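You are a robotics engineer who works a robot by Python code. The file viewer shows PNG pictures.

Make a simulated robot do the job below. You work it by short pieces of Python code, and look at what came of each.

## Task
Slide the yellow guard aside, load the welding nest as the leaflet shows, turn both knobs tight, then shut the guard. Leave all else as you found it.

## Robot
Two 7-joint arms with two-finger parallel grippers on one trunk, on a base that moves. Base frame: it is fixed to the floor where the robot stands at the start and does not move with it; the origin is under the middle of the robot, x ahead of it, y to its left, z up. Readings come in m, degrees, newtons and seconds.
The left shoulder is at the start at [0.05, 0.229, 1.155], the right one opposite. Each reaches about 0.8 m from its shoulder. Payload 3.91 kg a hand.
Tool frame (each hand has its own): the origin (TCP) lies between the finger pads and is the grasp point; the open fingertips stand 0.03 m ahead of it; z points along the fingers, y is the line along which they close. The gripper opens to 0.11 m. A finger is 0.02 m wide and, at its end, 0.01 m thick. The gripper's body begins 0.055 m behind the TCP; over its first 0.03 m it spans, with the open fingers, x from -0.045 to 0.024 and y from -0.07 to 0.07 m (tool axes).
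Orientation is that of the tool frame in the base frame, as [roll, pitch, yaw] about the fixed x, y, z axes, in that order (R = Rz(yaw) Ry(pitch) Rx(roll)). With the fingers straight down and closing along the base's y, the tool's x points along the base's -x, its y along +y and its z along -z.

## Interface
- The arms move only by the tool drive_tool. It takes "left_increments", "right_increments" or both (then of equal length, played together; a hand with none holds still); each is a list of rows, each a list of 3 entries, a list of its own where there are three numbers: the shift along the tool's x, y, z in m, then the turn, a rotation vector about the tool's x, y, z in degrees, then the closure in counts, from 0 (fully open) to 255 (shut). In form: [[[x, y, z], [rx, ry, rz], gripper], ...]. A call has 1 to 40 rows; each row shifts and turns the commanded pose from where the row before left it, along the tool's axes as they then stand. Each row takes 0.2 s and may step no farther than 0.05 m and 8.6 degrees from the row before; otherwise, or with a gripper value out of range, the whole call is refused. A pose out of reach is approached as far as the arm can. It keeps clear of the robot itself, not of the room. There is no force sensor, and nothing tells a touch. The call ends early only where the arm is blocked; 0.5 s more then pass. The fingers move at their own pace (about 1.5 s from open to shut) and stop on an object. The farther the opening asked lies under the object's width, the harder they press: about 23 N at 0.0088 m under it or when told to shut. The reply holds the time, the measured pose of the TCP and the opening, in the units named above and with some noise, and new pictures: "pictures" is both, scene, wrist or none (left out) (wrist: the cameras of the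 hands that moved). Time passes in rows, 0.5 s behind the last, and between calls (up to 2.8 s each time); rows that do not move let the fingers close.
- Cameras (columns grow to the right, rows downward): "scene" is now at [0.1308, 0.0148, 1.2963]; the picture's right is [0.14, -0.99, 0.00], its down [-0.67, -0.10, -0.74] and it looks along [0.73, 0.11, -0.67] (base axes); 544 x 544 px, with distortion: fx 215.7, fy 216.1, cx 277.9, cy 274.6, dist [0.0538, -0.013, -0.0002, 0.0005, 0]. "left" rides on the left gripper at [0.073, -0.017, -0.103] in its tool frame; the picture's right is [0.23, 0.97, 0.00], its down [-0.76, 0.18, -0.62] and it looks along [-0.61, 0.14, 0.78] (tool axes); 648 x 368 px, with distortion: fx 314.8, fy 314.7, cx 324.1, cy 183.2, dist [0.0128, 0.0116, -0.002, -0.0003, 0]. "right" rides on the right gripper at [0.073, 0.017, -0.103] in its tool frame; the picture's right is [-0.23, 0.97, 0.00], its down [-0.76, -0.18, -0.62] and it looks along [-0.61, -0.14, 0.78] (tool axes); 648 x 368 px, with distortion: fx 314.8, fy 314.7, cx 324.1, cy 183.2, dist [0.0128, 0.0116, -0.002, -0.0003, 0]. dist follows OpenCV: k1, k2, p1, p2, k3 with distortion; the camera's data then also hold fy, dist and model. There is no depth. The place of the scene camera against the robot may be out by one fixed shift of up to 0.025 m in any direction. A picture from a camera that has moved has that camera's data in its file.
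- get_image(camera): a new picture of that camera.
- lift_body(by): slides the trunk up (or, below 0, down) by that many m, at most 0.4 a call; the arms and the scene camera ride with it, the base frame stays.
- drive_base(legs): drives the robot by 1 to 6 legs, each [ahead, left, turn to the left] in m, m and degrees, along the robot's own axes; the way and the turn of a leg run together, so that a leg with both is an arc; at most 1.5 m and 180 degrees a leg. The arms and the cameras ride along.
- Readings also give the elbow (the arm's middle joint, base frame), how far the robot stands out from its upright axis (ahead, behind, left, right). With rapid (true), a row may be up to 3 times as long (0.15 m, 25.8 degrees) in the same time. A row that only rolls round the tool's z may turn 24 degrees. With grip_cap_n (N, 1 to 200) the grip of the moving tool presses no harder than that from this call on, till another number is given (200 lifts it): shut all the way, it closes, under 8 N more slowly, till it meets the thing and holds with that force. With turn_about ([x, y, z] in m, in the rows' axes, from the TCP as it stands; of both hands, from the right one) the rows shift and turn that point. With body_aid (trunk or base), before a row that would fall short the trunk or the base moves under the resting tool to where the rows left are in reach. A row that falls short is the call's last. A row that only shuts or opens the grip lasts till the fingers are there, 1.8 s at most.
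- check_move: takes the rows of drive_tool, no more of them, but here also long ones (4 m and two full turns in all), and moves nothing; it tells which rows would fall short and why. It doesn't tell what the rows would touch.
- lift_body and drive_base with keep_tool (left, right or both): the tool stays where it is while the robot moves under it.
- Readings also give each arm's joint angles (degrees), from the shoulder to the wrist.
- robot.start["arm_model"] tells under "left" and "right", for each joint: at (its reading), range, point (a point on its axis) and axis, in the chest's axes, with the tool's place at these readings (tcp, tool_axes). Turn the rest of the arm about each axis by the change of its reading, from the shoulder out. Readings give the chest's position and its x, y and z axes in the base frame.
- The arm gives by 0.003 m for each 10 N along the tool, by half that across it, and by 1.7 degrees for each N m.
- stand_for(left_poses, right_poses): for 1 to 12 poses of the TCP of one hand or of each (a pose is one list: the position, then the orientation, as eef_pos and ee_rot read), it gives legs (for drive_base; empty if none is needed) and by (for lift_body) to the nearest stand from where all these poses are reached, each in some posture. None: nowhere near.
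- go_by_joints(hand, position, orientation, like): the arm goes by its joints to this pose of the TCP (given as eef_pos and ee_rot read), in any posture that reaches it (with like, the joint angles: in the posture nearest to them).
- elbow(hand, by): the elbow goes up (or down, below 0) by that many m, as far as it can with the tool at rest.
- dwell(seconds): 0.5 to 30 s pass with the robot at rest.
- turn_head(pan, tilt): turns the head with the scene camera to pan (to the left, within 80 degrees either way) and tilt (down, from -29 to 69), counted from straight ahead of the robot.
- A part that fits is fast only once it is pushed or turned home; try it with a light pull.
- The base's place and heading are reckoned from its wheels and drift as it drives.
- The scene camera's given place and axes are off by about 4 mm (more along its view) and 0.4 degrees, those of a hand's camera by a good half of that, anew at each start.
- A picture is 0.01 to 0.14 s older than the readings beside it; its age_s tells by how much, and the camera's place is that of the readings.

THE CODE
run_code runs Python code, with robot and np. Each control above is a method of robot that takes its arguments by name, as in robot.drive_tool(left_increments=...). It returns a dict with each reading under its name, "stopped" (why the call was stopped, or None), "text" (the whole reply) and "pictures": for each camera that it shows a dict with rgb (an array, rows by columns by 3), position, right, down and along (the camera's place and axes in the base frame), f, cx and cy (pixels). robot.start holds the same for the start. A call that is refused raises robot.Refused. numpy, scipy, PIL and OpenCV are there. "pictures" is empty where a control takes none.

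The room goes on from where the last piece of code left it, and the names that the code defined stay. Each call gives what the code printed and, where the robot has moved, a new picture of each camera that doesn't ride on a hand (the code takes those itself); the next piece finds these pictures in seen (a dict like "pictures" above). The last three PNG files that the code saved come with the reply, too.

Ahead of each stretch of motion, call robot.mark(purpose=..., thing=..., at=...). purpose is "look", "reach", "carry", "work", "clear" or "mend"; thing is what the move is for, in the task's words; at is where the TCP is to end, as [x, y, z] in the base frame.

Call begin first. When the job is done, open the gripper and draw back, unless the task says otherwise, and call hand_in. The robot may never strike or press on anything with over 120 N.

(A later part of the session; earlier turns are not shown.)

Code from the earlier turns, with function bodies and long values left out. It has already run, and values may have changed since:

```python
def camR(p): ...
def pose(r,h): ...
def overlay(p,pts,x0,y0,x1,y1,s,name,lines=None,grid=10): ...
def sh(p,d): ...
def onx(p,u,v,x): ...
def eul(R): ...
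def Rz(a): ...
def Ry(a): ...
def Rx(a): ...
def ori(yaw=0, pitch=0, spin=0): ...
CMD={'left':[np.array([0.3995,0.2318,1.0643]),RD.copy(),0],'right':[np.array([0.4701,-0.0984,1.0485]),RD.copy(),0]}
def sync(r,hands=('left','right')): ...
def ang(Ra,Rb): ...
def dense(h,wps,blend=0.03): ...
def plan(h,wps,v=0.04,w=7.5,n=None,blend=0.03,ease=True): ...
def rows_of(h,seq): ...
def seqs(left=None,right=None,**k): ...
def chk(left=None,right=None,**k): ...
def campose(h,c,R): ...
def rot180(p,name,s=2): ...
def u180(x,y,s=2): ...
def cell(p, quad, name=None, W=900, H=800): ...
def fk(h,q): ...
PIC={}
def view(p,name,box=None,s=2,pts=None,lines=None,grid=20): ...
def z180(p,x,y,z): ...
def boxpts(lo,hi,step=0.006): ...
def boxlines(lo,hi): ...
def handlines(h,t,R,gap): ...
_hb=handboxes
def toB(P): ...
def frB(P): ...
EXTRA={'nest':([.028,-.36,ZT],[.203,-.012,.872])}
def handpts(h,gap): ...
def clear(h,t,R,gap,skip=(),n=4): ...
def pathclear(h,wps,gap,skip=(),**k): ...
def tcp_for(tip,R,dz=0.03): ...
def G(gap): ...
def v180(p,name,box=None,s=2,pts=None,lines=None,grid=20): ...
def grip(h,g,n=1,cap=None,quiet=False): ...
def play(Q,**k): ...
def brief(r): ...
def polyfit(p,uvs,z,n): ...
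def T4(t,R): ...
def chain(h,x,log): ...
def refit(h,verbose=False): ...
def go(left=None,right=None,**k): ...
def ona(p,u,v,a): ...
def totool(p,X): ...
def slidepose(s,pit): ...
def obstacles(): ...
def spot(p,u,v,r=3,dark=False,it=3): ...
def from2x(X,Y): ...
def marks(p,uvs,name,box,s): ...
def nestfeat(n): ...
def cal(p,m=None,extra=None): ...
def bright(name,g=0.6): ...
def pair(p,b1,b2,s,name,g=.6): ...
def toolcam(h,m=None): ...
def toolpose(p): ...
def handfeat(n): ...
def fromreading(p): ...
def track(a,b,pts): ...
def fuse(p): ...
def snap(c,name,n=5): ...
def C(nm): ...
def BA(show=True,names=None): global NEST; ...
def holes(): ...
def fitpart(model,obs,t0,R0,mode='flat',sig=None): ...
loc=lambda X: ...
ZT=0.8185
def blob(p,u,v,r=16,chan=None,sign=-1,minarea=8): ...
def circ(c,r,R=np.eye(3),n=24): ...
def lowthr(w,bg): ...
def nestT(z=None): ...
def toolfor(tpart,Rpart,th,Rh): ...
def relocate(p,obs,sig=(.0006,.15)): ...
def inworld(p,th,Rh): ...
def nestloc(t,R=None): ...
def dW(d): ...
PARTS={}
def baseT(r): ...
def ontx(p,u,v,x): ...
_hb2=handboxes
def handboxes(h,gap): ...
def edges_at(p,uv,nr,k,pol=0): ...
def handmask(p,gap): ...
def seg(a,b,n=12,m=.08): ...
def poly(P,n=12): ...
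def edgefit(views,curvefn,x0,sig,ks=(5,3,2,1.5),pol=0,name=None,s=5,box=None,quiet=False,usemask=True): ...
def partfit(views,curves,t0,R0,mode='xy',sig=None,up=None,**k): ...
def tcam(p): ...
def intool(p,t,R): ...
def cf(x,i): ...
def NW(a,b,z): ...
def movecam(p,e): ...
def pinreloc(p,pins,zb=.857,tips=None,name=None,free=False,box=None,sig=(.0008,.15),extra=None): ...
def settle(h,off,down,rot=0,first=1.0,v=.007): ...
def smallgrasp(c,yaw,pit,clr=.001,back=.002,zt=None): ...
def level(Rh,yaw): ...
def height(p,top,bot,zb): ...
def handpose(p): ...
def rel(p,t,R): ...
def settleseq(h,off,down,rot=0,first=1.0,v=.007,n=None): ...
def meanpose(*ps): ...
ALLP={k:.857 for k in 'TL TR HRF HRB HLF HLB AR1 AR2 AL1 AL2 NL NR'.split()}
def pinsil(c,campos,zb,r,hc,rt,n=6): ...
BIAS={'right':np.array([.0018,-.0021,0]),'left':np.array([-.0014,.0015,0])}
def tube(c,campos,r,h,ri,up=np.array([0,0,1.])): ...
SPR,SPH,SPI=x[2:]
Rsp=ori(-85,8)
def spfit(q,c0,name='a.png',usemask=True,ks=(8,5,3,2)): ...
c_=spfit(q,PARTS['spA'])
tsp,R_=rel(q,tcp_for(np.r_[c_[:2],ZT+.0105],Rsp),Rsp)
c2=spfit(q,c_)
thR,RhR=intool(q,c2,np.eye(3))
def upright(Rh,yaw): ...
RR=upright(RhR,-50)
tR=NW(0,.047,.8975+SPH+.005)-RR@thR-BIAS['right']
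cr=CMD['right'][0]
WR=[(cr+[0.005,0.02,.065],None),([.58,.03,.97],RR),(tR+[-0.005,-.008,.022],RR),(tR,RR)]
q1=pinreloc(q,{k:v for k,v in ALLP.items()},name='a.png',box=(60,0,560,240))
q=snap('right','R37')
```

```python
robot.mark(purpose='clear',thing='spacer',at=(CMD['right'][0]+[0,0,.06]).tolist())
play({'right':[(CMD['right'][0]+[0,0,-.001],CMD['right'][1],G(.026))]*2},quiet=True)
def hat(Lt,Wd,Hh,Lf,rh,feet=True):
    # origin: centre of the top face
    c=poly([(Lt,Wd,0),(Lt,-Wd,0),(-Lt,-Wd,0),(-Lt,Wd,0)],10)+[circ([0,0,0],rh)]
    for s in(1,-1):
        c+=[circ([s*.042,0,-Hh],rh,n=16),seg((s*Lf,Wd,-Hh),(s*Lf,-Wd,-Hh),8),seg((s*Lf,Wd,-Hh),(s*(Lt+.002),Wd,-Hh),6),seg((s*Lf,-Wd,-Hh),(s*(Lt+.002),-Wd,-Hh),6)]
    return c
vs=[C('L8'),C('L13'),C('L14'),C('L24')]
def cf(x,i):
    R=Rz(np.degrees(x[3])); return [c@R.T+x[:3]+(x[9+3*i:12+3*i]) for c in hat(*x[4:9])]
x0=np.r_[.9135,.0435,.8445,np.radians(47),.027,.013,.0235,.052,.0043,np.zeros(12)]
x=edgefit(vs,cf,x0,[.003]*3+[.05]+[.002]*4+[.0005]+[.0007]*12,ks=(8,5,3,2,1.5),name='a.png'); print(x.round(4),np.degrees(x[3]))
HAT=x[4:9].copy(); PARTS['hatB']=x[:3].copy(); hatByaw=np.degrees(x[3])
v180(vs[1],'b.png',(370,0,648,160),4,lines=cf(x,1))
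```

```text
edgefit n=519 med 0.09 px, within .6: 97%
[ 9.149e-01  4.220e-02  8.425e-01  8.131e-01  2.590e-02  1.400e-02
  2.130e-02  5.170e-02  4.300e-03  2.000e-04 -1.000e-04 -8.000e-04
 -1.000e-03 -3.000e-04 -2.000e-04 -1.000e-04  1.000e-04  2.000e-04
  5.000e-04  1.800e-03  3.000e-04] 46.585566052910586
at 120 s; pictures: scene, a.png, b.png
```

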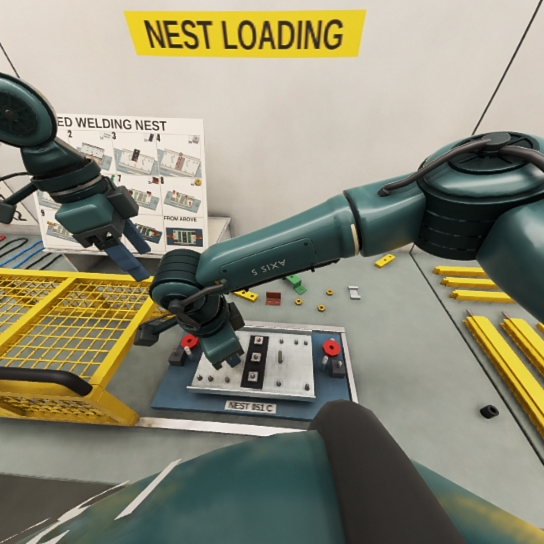

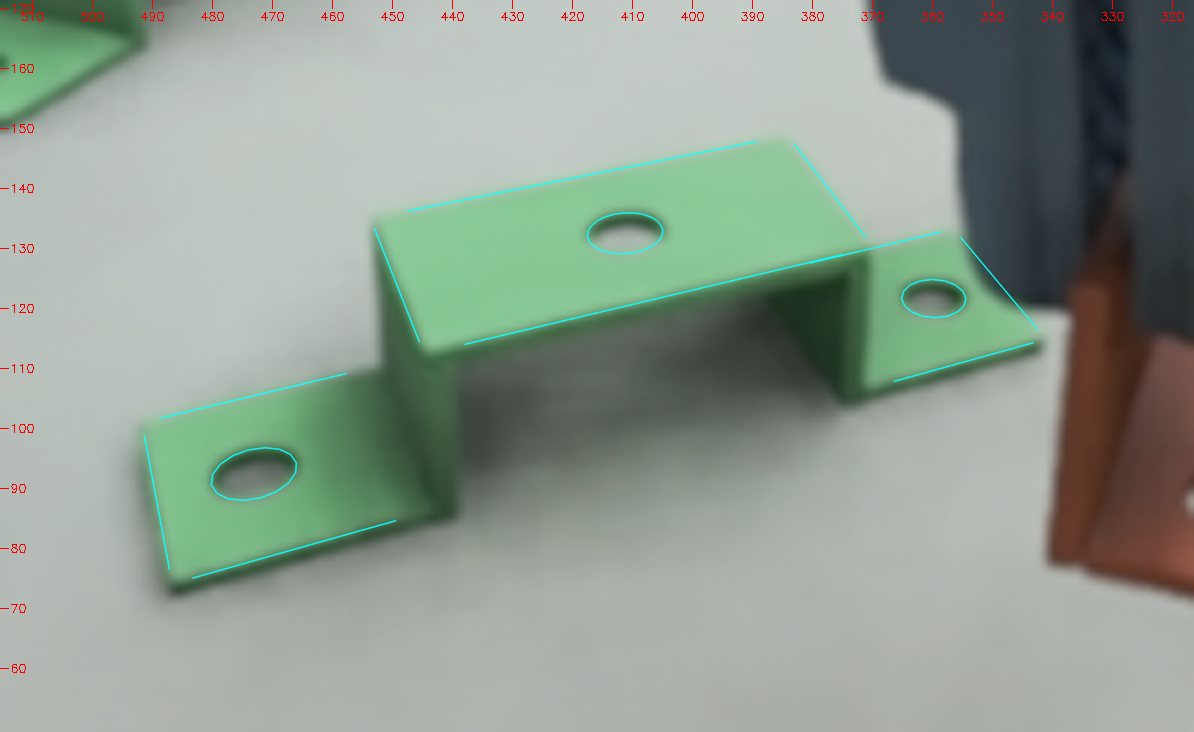

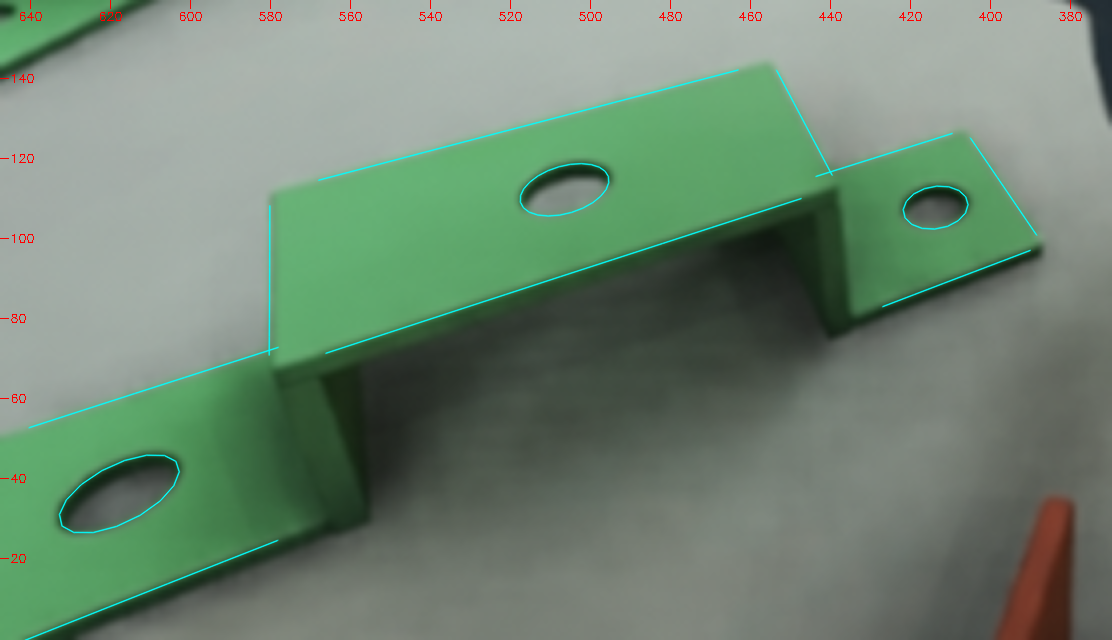

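```python
CHAT=hat(*HAT)
Rs2=ori(-35,8); ts2=tcp_for(np.r_[PARTS['spB'][:2],ZT+.008],Rs2); cr=CMD['right'][0]
WR=[(cr+[0,0,.055],None),([.64,-.08,.97],Rs2,G(.03)),(ts2+[-.005,.03,.075],Rs2),(ts2-Rs2[:,2]*.04,Rs2)]
RhB=ori(hatByaw-90,10); thB=tcp_for(PARTS['hatB']-[0,0,.010],RhB)
WL=[([.76,.24,1.05],ori(-55,10),G(.068)),([.87,.09,.98],RhB),(thB-RhB[:,2]*.035,RhB)]
print(pathclear('left',WL,None)[:3],pathclear('right',WR,None)[:2]); chk(left=WL,right=WR)
```

```text
[(46.7, 19, 'tip-1', 'table'), (46.7, 19, 'tip1', 'table'), (53.7, 0, 'tip-1', 'guard')] [(18.6, 0, 'tip-1', 'nest'), (18.6, 0, 'tip1', 'nest')]
15 rows: every row is in reach
at 120 s; pictures: scene
```

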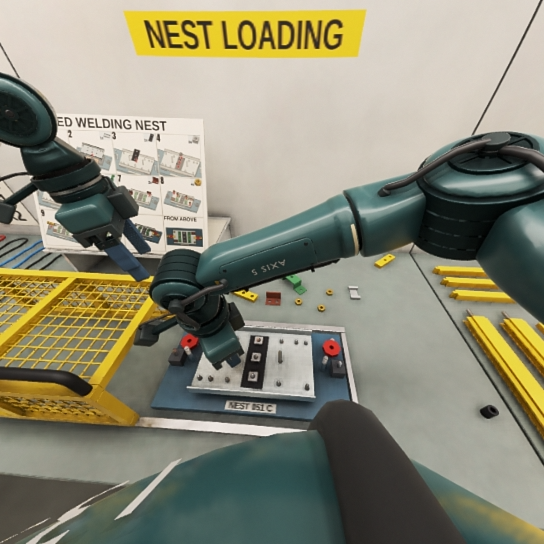

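```python
robot.mark(purpose='reach',thing='spacer',at=ts2.tolist())
go(left=WL,right=WR)
q=snap('right','R38'); p=snap('left','L25')
c_=spfit(q,PARTS['spB'])
tH,RH=partfit([p],CHAT,PARTS['hatB'],Rz(hatByaw),'flat',name='b.png',ks=(7,4,2,1.5))
```

```text
t=123.8 stop=None chest=[0.3258, 0.0012, 1.1546] tilt=[0. 0.]
 l: [0.9058, 0.0498, 0.8974] [-180.0, 10.0, 136.5] gap 0.0685 err [-0.9 -0.2  0.9] [-0.   0.  -0.1] q [78, 14, -83, 66, 76, -79, 7]
 r: [0.6287, -0.3248, 0.8962] [-180.0, 7.8, 145.0] gap 0.0298 err [ 0.9 -1.7  0.4] [0.1 0.2 0. ] q [108, 85, -126, 138, -111, 77, -89]
edgefit n=65 med 0.10 px, within .6: 97%
[ 0.6357 -0.3299]
edgefit n=135 med 0.10 px, within .6: 100%
part [0.9159 0.0428 0.8431] [0.0, 0.0, 46.75]
at 124 s; pictures: scene, a.png, b.png
```

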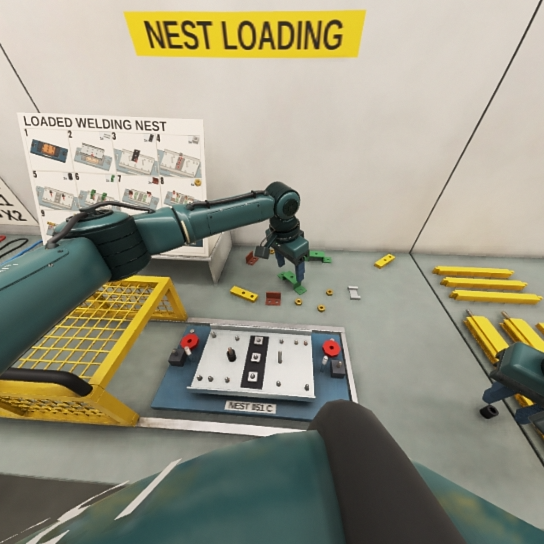

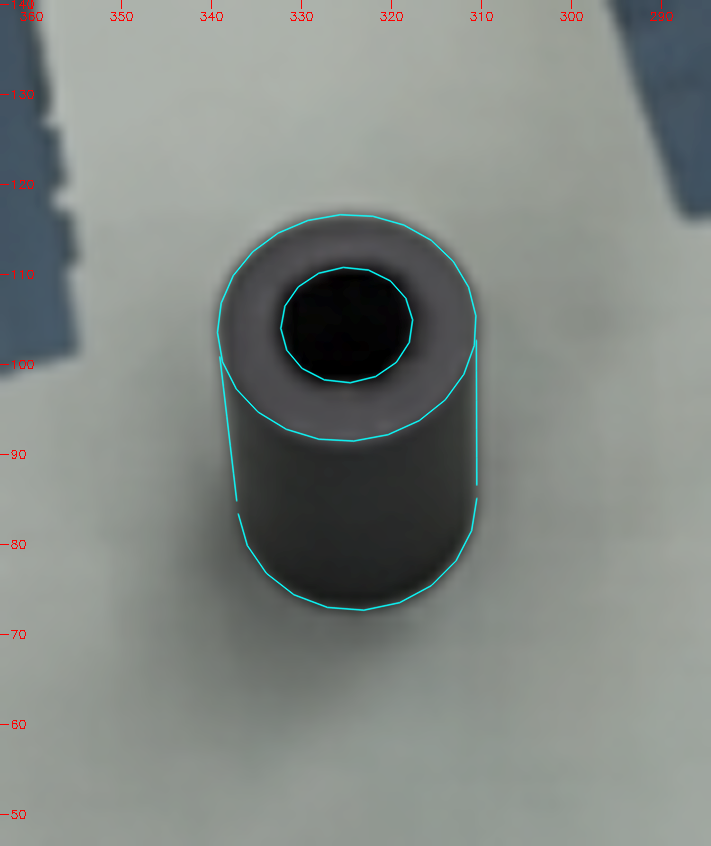

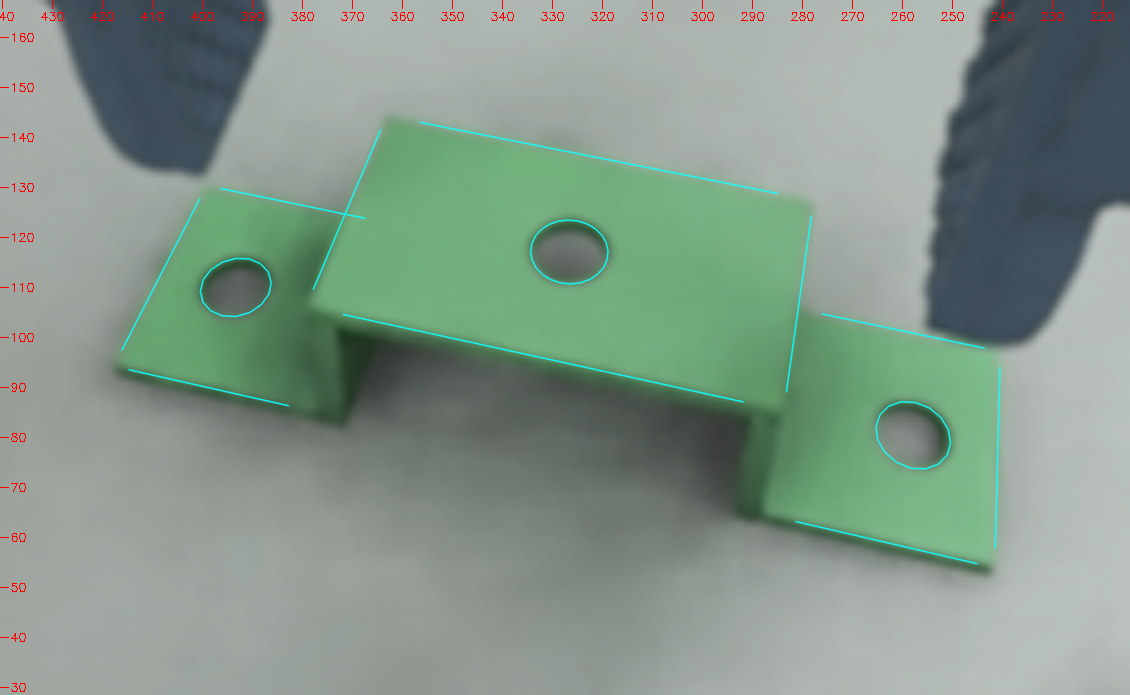

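```python
a=rel(q,tcp_for(np.r_[c_[:2],ZT+.009],Rs2),Rs2)
RhB=ori(eul(RH)[2]-90,10); b=rel(p,tcp_for(tH-[0,0,.0095],RhB),RhB)
go(right=[(a[0]+[0,0,.018],a[1]),a],left=[b],v=.016,quiet=True)
play({h:[(CMD[h][0],CMD[h][1],255)]*3 for h in CMD})
q=snap('right','R39'); p=snap('left','L26')
c2=spfit(q,c_); thR,RhR=intool(q,c2,np.eye(3)); print(thR)
t,R=partfit([p],CHAT,tH,RH,'flat',name='b.png'); thL,RhL=intool(p,t,R); print(thL)
RR=upright(RhR,-35); tR=NW(0,-.047,.8975+SPH+.005)-RR@thR-BIAS['right']; print(tR,eul(RR))
cr=CMD['right'][0]
WR=[(cr+[0.0,0.02,.07],None),([.645,-.10,.97],RR),(tR+[-0.002,-.01,.02],RR),(tR,RR)]
chk(right=WR+[(tR-[0,0,.045],RR)],v=.035)
```

```text
t=126.3 stop=None chest=[0.3258, 0.0012, 1.1546] tilt=[0. 0.]
 l: [0.9125, 0.0461, 0.8625] [-180.0, 10.0, 136.5] gap 0.0518 err [-0.6 -0.1  0.2] [-0.   0.  -0.3] q [75, 12, -83, 60, 75, -76, 4]
 r: [0.634, -0.3287, 0.8563] [179.7, 8.2, 144.9] gap 0.0148 err [ 2.5 -2.3 -0.5] [ 0.2 -0.2 -0.1] q [102, 82, -129, 135, -117, 70, -87]
edgefit n=36 med 0.13 px, within .6: 97%
[ 0.6361 -0.3304]
[-0.00050768 -0.0001032   0.01772698]
edgefit n=92 med 0.06 px, within .6: 99%
part [0.9161 0.0433 0.8429] [0.0, 0.0, 46.67]
[-0.00150321  0.00029229  0.02001503]
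[0.64928192 0.04558346 0.94047725] [179.73, 8.21, 144.96]
15 rows: every row is in reach
at 126 s; pictures: scene, a.png, b.png
```

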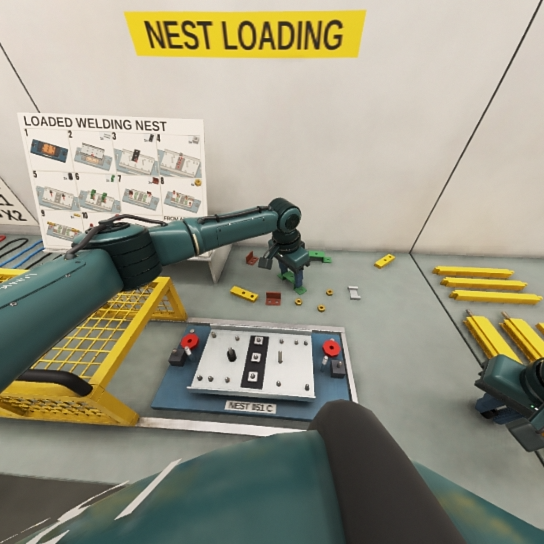

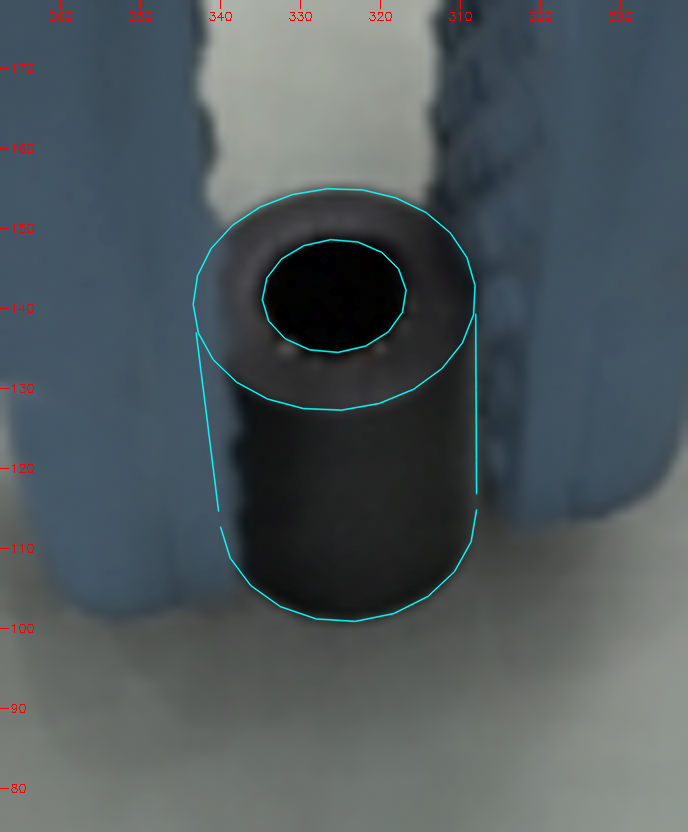

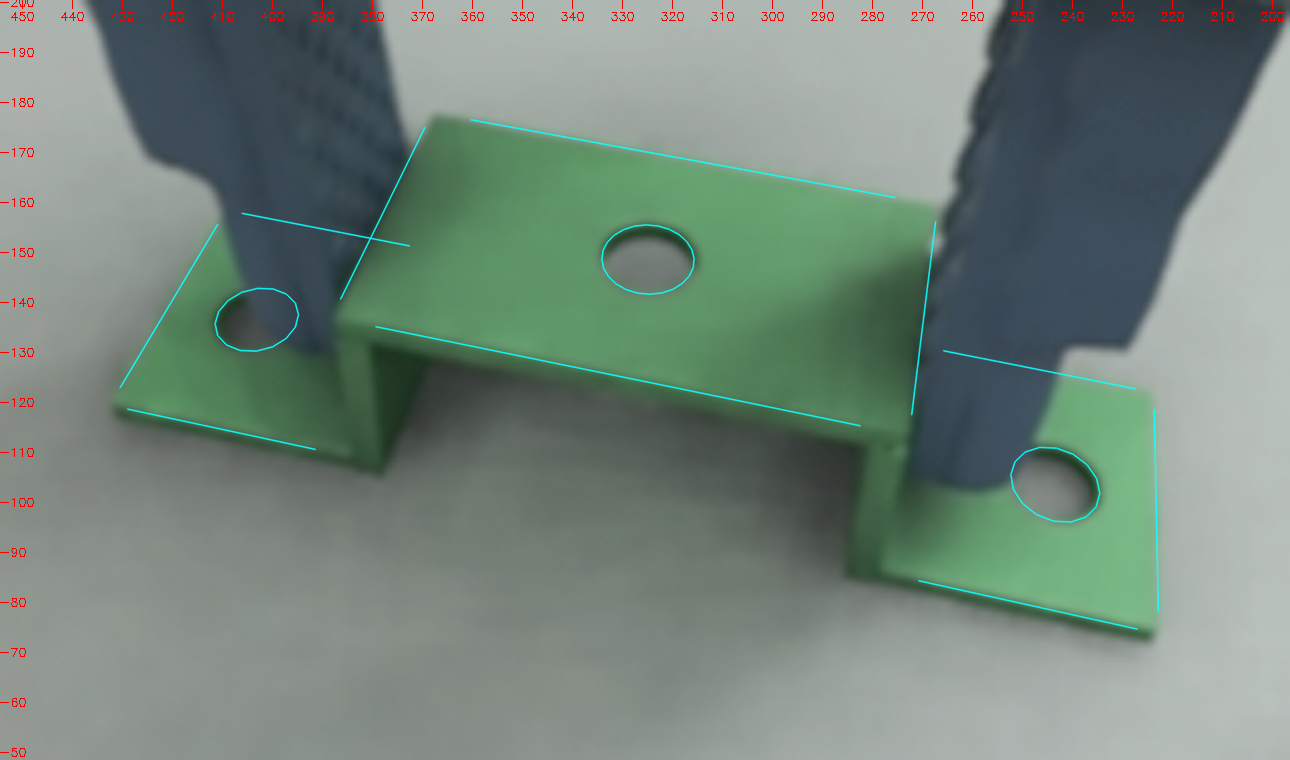

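```python
RL=level(RhL,-86); cl=CMD['left'][0]
WL=[(cl+[0,0,.05],None),([.86,.11,.97],ori(-60,10)),([.79,.18,.99],RL)]
print(pathclear('left',WL,.052)[:2])
robot.mark(purpose='carry',thing='spacer',at=(tR-[0,0,.045]).tolist())
go(left=WL,right=WR,v=.035)
q=snap('right','R40')
q1=pinreloc(q,{k:v for k,v in ALLP.items() if k!='TL'},name='a.png',box=(60,0,560,240))
print(nestloc(*inworld(q1,thR,RhR)))
```

```text
[(22.2, 0, 'tip-1', 'table'), (22.2, 0, 'tip1', 'table')]
t=129.6 stop=None chest=[0.3277, 0.002, 1.1559] tilt=[ 0.01 -0.01]
 l: [0.7876, 0.1815, 0.9906] [179.9, 9.9, 93.7] gap 0.0518 err [-2.4  1.5  0.6] [ 0.  -0.1  0. ] q [82, 47, -76, 103, 92, -91, -31]
 r: [0.6518, 0.0431, 0.9384] [179.6, 8.1, 144.9] gap 0.0147 err [ 2.5 -2.5 -2.1] [ 0.2  0.  -0. ] q [99, 4, -103, 110, -91, 82, -39]
edgefit n=148 med 0.17 px, within .6: 84%
cam shift [-0.03  0.3   0.09] [-0.1  -0.14 -0.22]
(array([  0.42, -47.15,  68.98]), array([-0.16,  0.16, -3.83]))
at 130 s; pictures: scene, a.png
```

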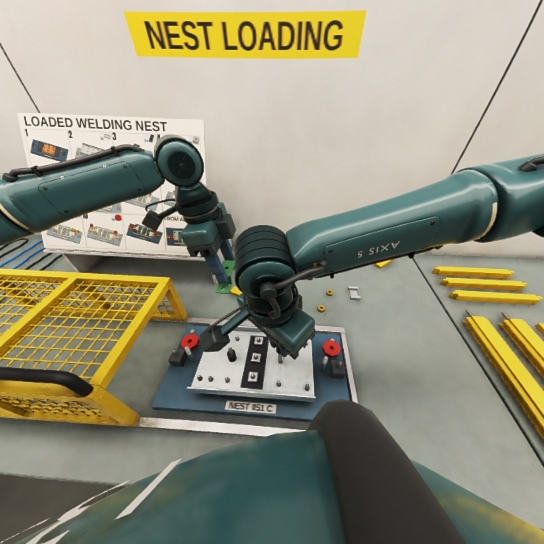

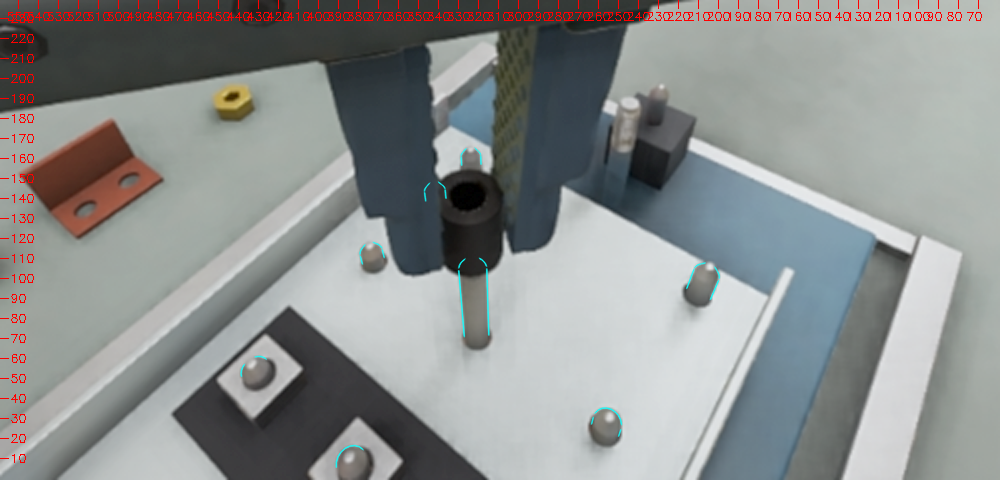

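```python
play({'right':settleseq('right',(.6,-.35),44,n=7,first=2)})
q=snap('right','R41'); v180(q,'a.png',(240,60,420,200),5,grid=10)
vs=[C('L8'),C('L9'),C('L13'),C('R18'),C('S18')]
def cf(x,i):
    R=Rz(np.degrees(x[3])); return [c@R.T+x[:3]+(x[4+3*i:7+3*i]) for c in CHAT]
x=edgefit(vs,cf,np.r_[1.040,-.0255,.8428,np.radians(91),np.zeros(15)],[.004]*2+[.0005,.05]+[.0007]*15,ks=(8,5,3,2,1.5),name='b.png'); print(x.round(4),np.degrees(x[3]))
PARTS['hatA']=x[:3].copy(); hatAyaw=np.degrees(x[3])
```

```text
t=131.3 stop=None chest=[0.3279, 0.0017, 1.1528] tilt=[0.02 0.  ]
 l: [0.7878, 0.1816, 0.9907] [-179.9, 10.0, 93.5] gap 0.0518 err [-2.2  1.6  0.7] [-0.1  0.1 -0.2] q [82, 47, -76, 103, 92, -91, -31]
 r: [0.6511, 0.0443, 0.8966] [179.7, 8.3, 145.0] gap 0.0145 err [ 2.4 -1.6  0.1] [-0.  -0.1  0. ] q [96, 2, -108, 109, -95, 78, -37]
edgefit n=535 med 0.18 px, within .6: 83%
[ 1.0383e+00 -2.6700e-02  8.4240e-01  1.5989e+00 -0.0000e+00 -1.0000e-04
 -6.0000e-04 -1.3400e-02  1.3200e-02  4.9000e-03 -5.0000e-04 -4.0000e-04
 -5.0000e-04  8.0000e-04  0.0000e+00  4.0000e-04 -1.9300e-02  1.1000e-03
 -2.0000e-04] 91.61190703108787
at 131 s; pictures: scene, a.png, b.png
```

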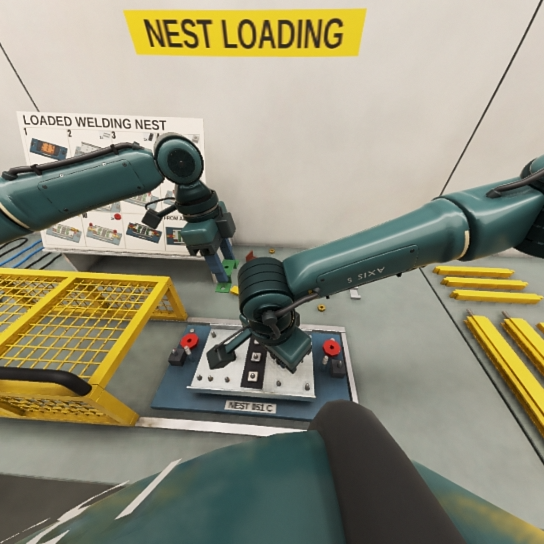

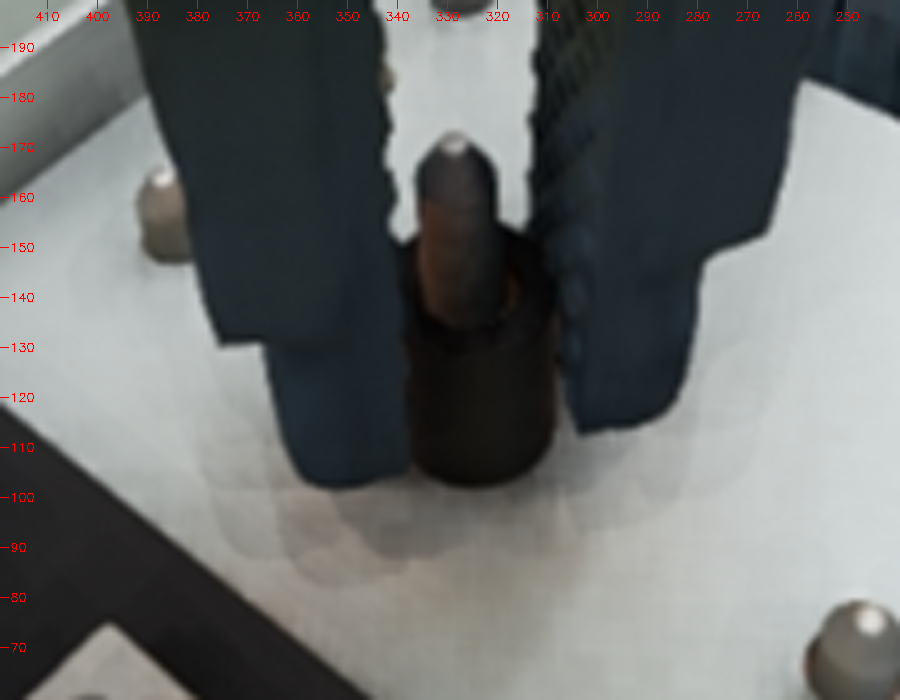

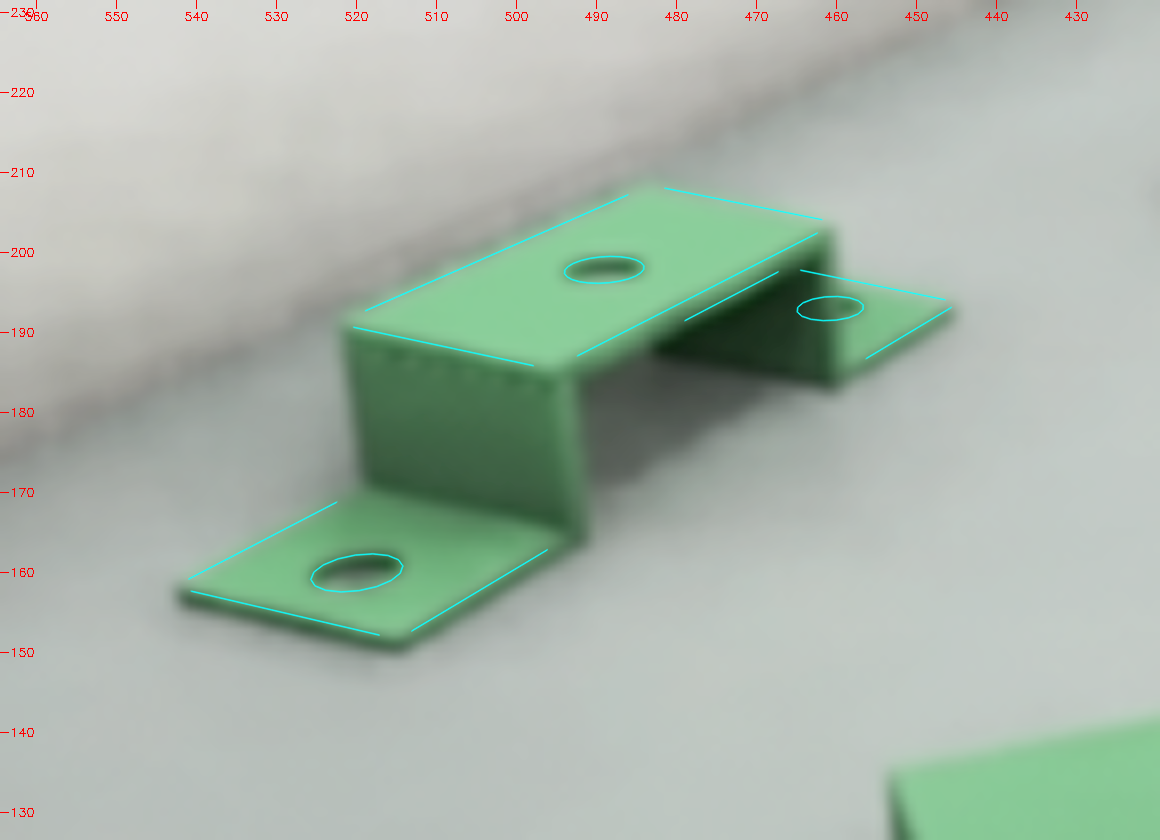

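```python
robot.mark(purpose='clear',thing='spacer',at=(CMD['right'][0]+[0,0,.06]).tolist())
play({'right':[(CMD['right'][0]+[0,0,-.0005],CMD['right'][1],G(.026))]*2},quiet=True)
RhA=ori(hatAyaw-90,32); thA=tcp_for(PARTS['hatA']+[0.003,0,-.0085],RhA); cr=CMD['right'][0]
WR=[(cr+[0,0,.055],None),([.80,-.07,.97],ori(-10,22),G(.068)),(thA-RhA[:,2]*.035+[-.03,-.005,.025],RhA),(thA-RhA[:,2]*.035,RhA)]
tL=NW(0,.047,.9045)-RL@thL-BIAS['left']
WL=[([.76,.18,.99],RL),(tL+[.01,.005,.045],RL),(tL+[0,0,.02],RL),(tL,RL)]
print(pathclear('left',WL,.052)[:2],pathclear('right',WR+[(thA,RhA)],None)[:4]); chk(left=WL,right=WR,v=.035)
chk(right=WR+[(thA,RhA)])
```

```text
[(34.7, 10, 'tip-1', 'nest'), (34.7, 10, 'tip1', 'nest')] [(10.1, 26, 'tip-1', 'table'), (10.1, 26, 'tip1', 'table'), (16.6, 0, 'tip-1', 'nest'), (16.7, 0, 'tip1', 'nest')]
15 rows: every row is in reach
14 rows: every row is in reach
at 132 s; pictures: scene
```

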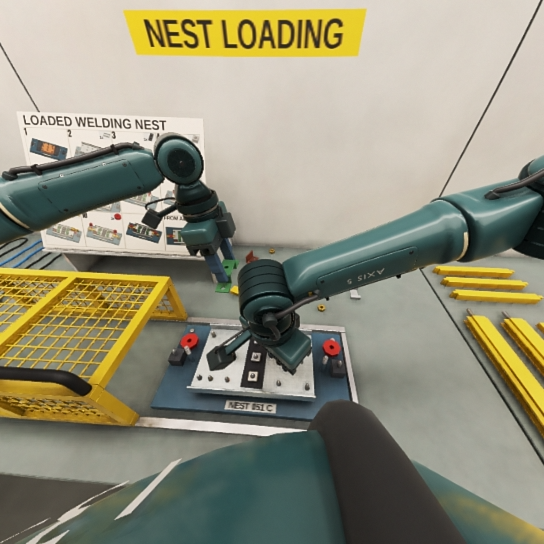

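```python
robot.mark(purpose='carry',thing='green hat bracket',at=(tL-[0,0,.024]).tolist())
go(left=WL,right=WR,v=.035)
p=snap('left','L27'); q=snap('right','R42')
thL,RhL=partfit([tcam(PIC['L27'])],CHAT,thL,RhL,'full',up=1,sig=[.001,.001,.001,.01,.01,.02])
P2={k:v for k,v in ALLP.items() if k in 'AL1 AL2 NL HLF HLB HRF HRB NR AR1 AR2 CF CB'.split()}
p1=pinreloc(p,P2,name='a.png',box=(100,0,560,240))
print(nestloc(*inworld(p1,thL,RhL)))
tH,RH=partfit([q],CHAT,PARTS['hatA'],Rz(hatAyaw),'flat',name='b.png',ks=(7,4,2,1.5))
```

```text
t=135.5 stop=None chest=[0.3276, 0.001, 1.1532] tilt=[0.   0.01]
 l: [0.6452, 0.14, 0.9248] [-179.9, 10.1, 93.5] gap 0.0518 err [-2.8  1.1  0.8] [-0.2  0.1 -0.2] q [73, 52, -82, 134, 81, -84, -7]
 r: [1.0082, -0.0302, 0.8882] [-180.0, 31.9, -178.7] gap 0.0687 err [ 1.3 -2.5 -0.8] [-0.   0.1 -0.3] q [87, 2, -110, 47, -106, 52, -124]
edgefit n=94 med 0.15 px, within .6: 78%
part [-0.0016  0.0003  0.0201] [-169.4, 0.17, 89.98]
edgefit n=120 med 0.16 px, within .6: 94%
cam shift [-0.28  0.17 -0.05] [-0.03 -0.05  0.03]
(array([-1.86, 46.35, 51.76]), array([ 0.52, -0.05, -0.33]))
edgefit n=139 med 0.08 px, within .6: 99%
part [ 1.0396 -0.0259  0.8431] [0.0, 0.0, 91.79]
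at 135 s; pictures: scene, a.png, b.png
```

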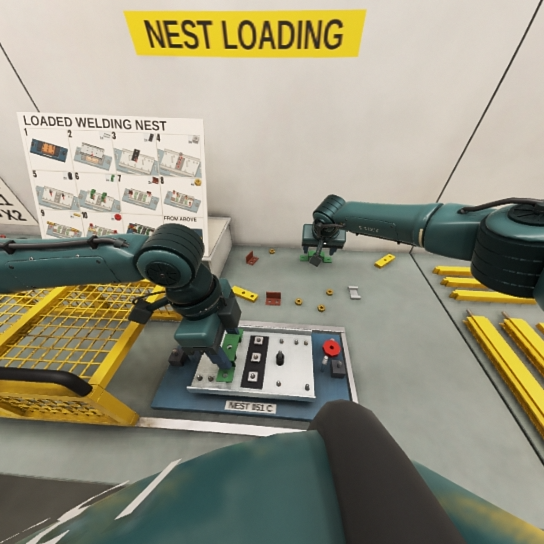

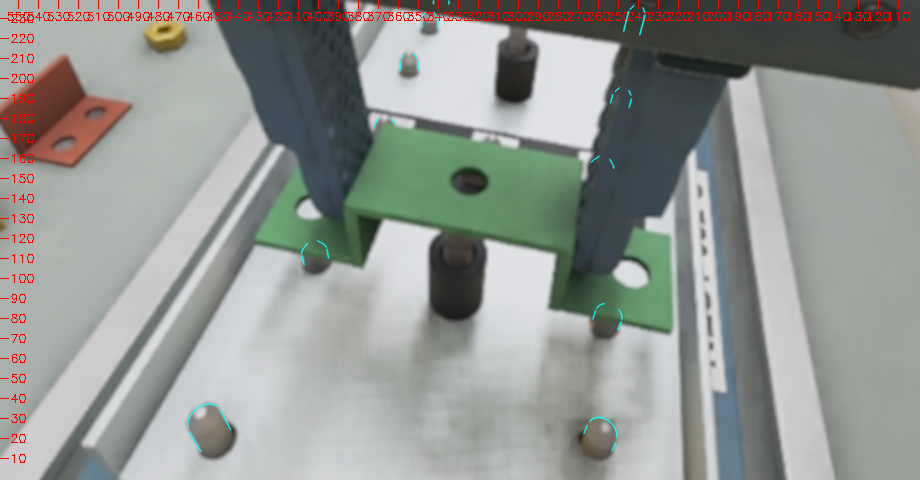

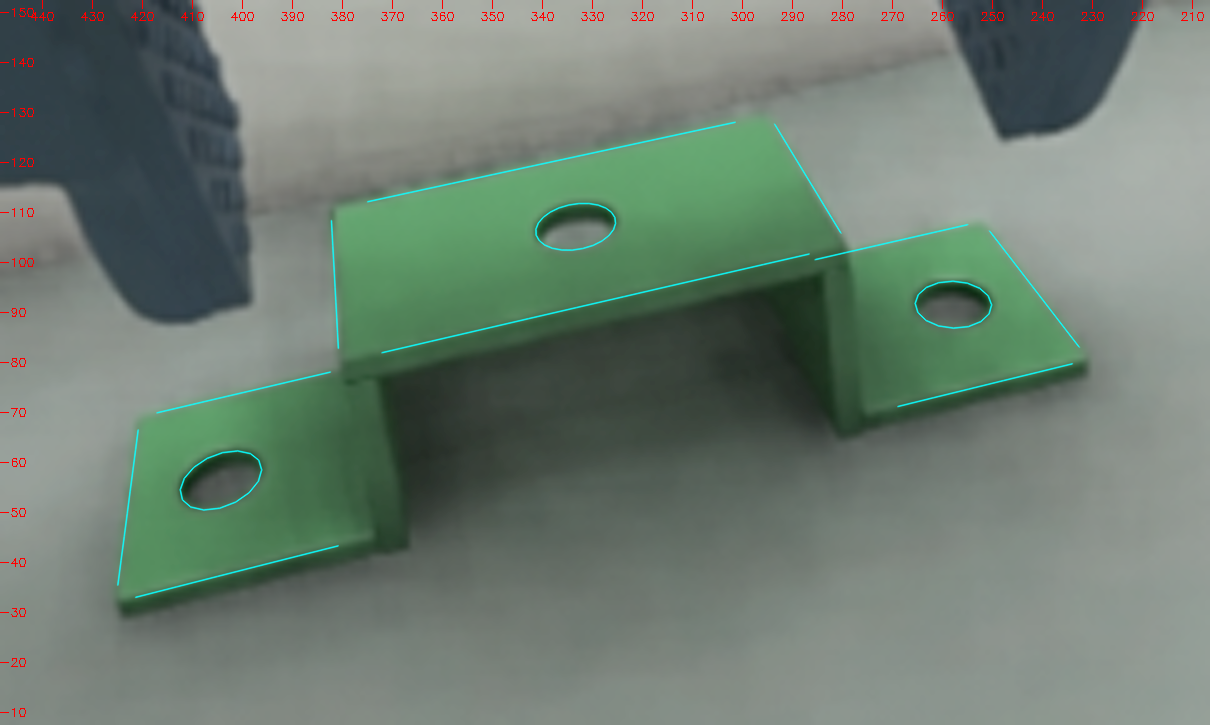

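```python
RhA=ori(eul(RH)[2]-90,32); b=rel(q,tcp_for(tH+[0.003,0,-.0085],RhA),RhA)
play({'left':settleseq('left',(-1.86,-.65),24,rot=-.33,n=6),'right':plan('right',[b],v=.012,n=6,ease=False)})
p=snap('left','L28'); q=snap('right','R43')
v180(p,'a.png',(190,40,460,220),5,grid=10); v180(q,'b.png',(190,40,460,220),4,grid=10)
```

```text
t=137.3 stop=None chest=[0.3269, 0.0009, 1.1575] tilt=[0. 0.]
 l: [0.6483, 0.1417, 0.9022] [-179.9, 10.0, 93.9] gap 0.0518 err [-1.6  2.   2.2] [-0.1  0.1 -0.1] q [70, 52, -84, 132, 76, -81, -7]
 r: [1.0261, -0.0261, 0.8606] [179.8, 31.8, -178.2] gap 0.0687 err [ 0.8 -2.5  0. ] [ 0.2  0.3 -0.3] q [81, -5, -108, 30, -103, 48, -135]
at 137 s; pictures: scene, a.png, b.png
```

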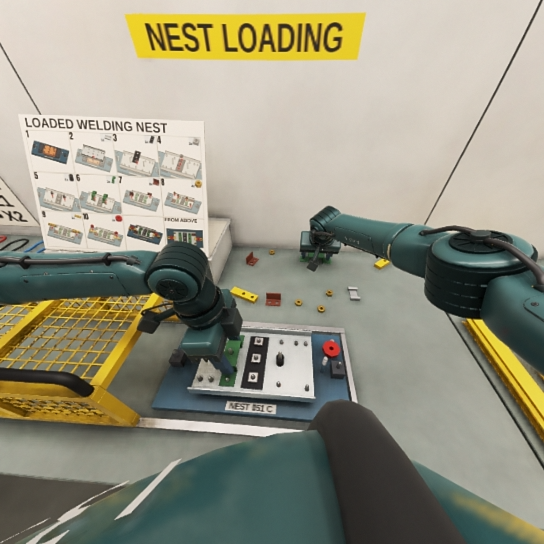

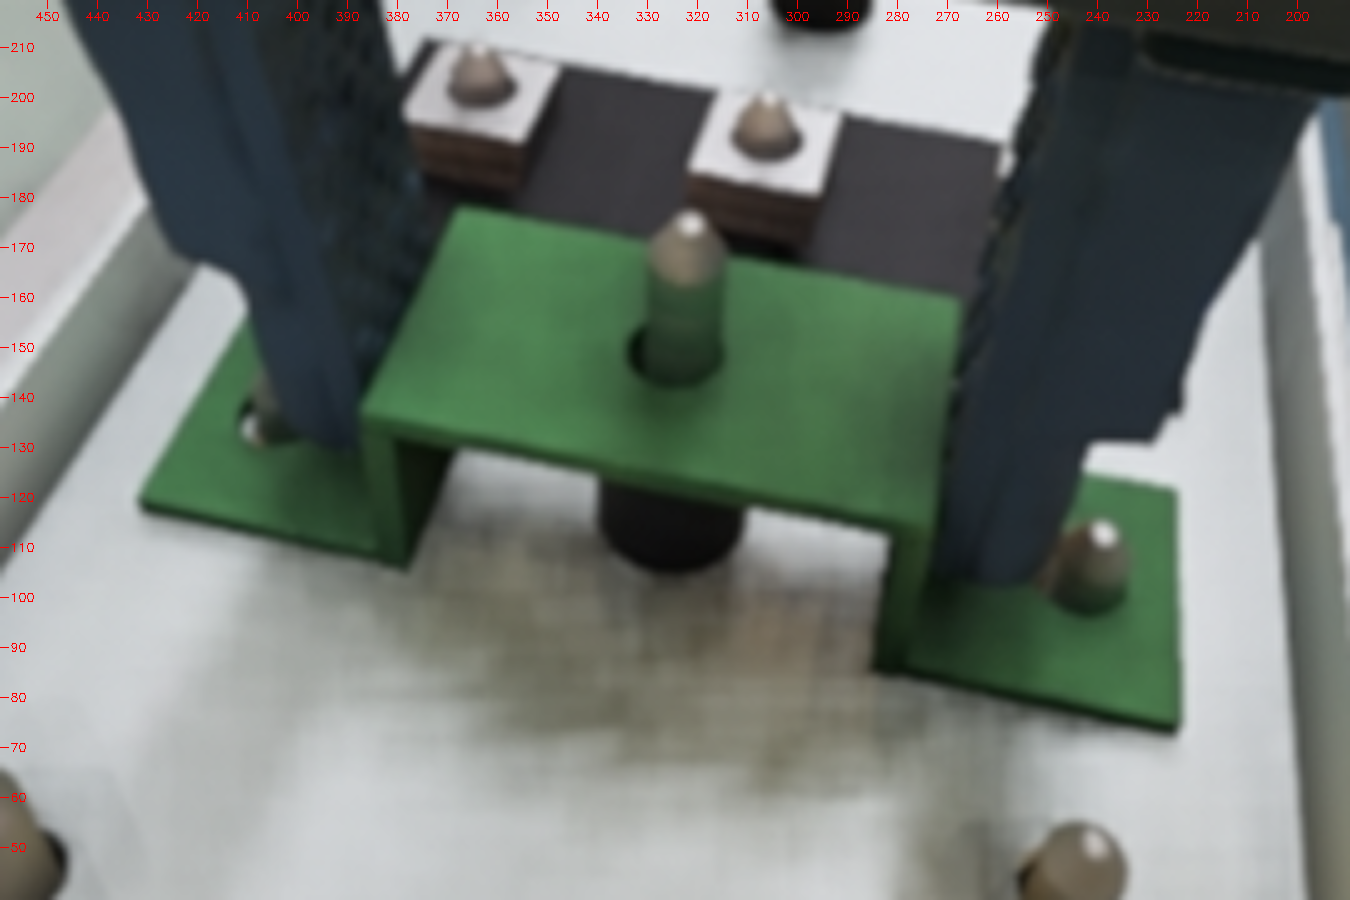

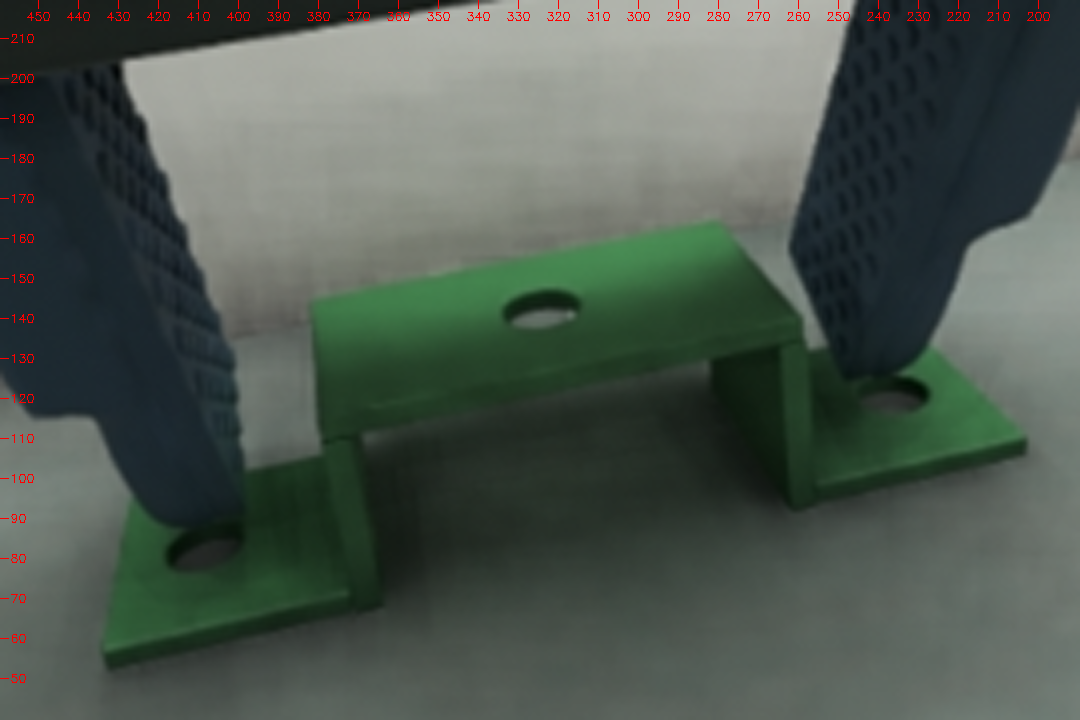

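```python
import inspect
print(ALLP); print(P2); print(BIAS); print(EXTRA); print(PARTS); print(CMD)
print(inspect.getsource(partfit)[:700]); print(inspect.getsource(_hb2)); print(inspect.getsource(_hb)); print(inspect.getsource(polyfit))
pS=snap('scene','Sx1'); view(pS,'a.png',None,2)
v180(C('L28'),'b.png',(0,0,648,368),2); v180(C('R43'),'c.png',(0,0,648,368),2)
```

```text
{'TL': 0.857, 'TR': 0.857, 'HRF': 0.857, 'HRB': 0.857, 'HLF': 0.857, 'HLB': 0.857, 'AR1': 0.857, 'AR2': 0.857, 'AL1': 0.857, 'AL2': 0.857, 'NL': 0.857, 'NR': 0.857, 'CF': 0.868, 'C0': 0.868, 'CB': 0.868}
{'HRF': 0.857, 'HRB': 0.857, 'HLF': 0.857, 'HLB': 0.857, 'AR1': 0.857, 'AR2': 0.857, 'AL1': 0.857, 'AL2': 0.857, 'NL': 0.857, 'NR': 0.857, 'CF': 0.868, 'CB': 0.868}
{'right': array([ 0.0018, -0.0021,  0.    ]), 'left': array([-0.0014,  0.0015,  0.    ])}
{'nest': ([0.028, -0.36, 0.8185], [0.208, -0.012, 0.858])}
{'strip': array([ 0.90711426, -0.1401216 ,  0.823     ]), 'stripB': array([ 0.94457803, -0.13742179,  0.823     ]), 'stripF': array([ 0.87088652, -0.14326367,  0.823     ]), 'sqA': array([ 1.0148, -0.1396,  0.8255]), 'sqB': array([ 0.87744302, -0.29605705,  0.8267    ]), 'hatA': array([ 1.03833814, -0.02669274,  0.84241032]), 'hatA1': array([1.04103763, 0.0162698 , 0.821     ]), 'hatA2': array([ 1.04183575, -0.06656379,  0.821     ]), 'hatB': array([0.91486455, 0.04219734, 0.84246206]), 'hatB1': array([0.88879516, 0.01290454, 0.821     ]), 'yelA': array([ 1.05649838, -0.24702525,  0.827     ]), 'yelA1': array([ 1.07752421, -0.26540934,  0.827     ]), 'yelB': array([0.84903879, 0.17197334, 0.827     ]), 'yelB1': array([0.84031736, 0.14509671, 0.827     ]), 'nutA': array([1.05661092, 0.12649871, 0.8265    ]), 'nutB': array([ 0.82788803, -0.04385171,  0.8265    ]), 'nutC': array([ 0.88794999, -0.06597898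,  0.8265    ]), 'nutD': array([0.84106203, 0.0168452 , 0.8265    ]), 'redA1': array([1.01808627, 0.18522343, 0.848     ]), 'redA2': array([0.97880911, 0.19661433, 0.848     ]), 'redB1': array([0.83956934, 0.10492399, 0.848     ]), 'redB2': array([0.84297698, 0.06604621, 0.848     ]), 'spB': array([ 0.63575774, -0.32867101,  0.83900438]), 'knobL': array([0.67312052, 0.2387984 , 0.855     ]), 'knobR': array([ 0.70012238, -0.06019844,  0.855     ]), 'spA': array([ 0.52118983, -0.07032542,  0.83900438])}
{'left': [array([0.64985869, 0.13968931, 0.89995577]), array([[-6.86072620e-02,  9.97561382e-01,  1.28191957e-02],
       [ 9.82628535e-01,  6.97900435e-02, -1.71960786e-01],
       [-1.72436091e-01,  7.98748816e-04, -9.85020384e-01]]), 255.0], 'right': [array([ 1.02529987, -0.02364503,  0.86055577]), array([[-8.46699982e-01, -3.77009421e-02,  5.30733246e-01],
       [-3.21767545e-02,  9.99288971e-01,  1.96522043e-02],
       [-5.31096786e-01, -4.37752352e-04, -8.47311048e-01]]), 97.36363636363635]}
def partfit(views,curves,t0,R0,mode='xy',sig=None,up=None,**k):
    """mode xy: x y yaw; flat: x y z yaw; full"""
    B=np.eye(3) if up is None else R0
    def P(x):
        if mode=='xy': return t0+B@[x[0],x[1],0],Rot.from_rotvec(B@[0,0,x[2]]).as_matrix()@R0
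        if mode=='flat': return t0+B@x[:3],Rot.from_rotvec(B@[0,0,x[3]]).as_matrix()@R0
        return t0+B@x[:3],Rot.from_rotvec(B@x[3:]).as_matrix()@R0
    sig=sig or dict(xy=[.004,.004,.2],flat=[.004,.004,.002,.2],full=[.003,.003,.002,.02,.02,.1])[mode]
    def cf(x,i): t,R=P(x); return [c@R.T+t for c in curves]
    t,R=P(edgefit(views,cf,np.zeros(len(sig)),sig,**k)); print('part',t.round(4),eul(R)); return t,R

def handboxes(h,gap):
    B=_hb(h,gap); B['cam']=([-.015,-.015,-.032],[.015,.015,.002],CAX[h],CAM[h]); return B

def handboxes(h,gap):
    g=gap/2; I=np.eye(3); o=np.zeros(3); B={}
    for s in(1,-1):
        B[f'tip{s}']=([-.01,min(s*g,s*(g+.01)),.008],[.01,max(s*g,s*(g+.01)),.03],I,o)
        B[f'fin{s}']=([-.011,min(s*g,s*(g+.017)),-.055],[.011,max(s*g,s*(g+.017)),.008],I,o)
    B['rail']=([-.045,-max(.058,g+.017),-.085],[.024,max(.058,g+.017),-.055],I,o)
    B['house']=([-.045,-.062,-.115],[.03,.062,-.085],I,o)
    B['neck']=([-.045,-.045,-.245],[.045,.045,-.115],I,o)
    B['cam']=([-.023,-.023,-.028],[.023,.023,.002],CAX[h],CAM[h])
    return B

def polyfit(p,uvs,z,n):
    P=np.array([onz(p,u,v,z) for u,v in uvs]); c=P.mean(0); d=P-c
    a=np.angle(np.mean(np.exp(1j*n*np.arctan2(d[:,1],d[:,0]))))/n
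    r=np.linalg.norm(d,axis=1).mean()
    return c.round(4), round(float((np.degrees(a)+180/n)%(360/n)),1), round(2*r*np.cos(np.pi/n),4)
at 137 s; pictures: a.png, b.png, c.png
```

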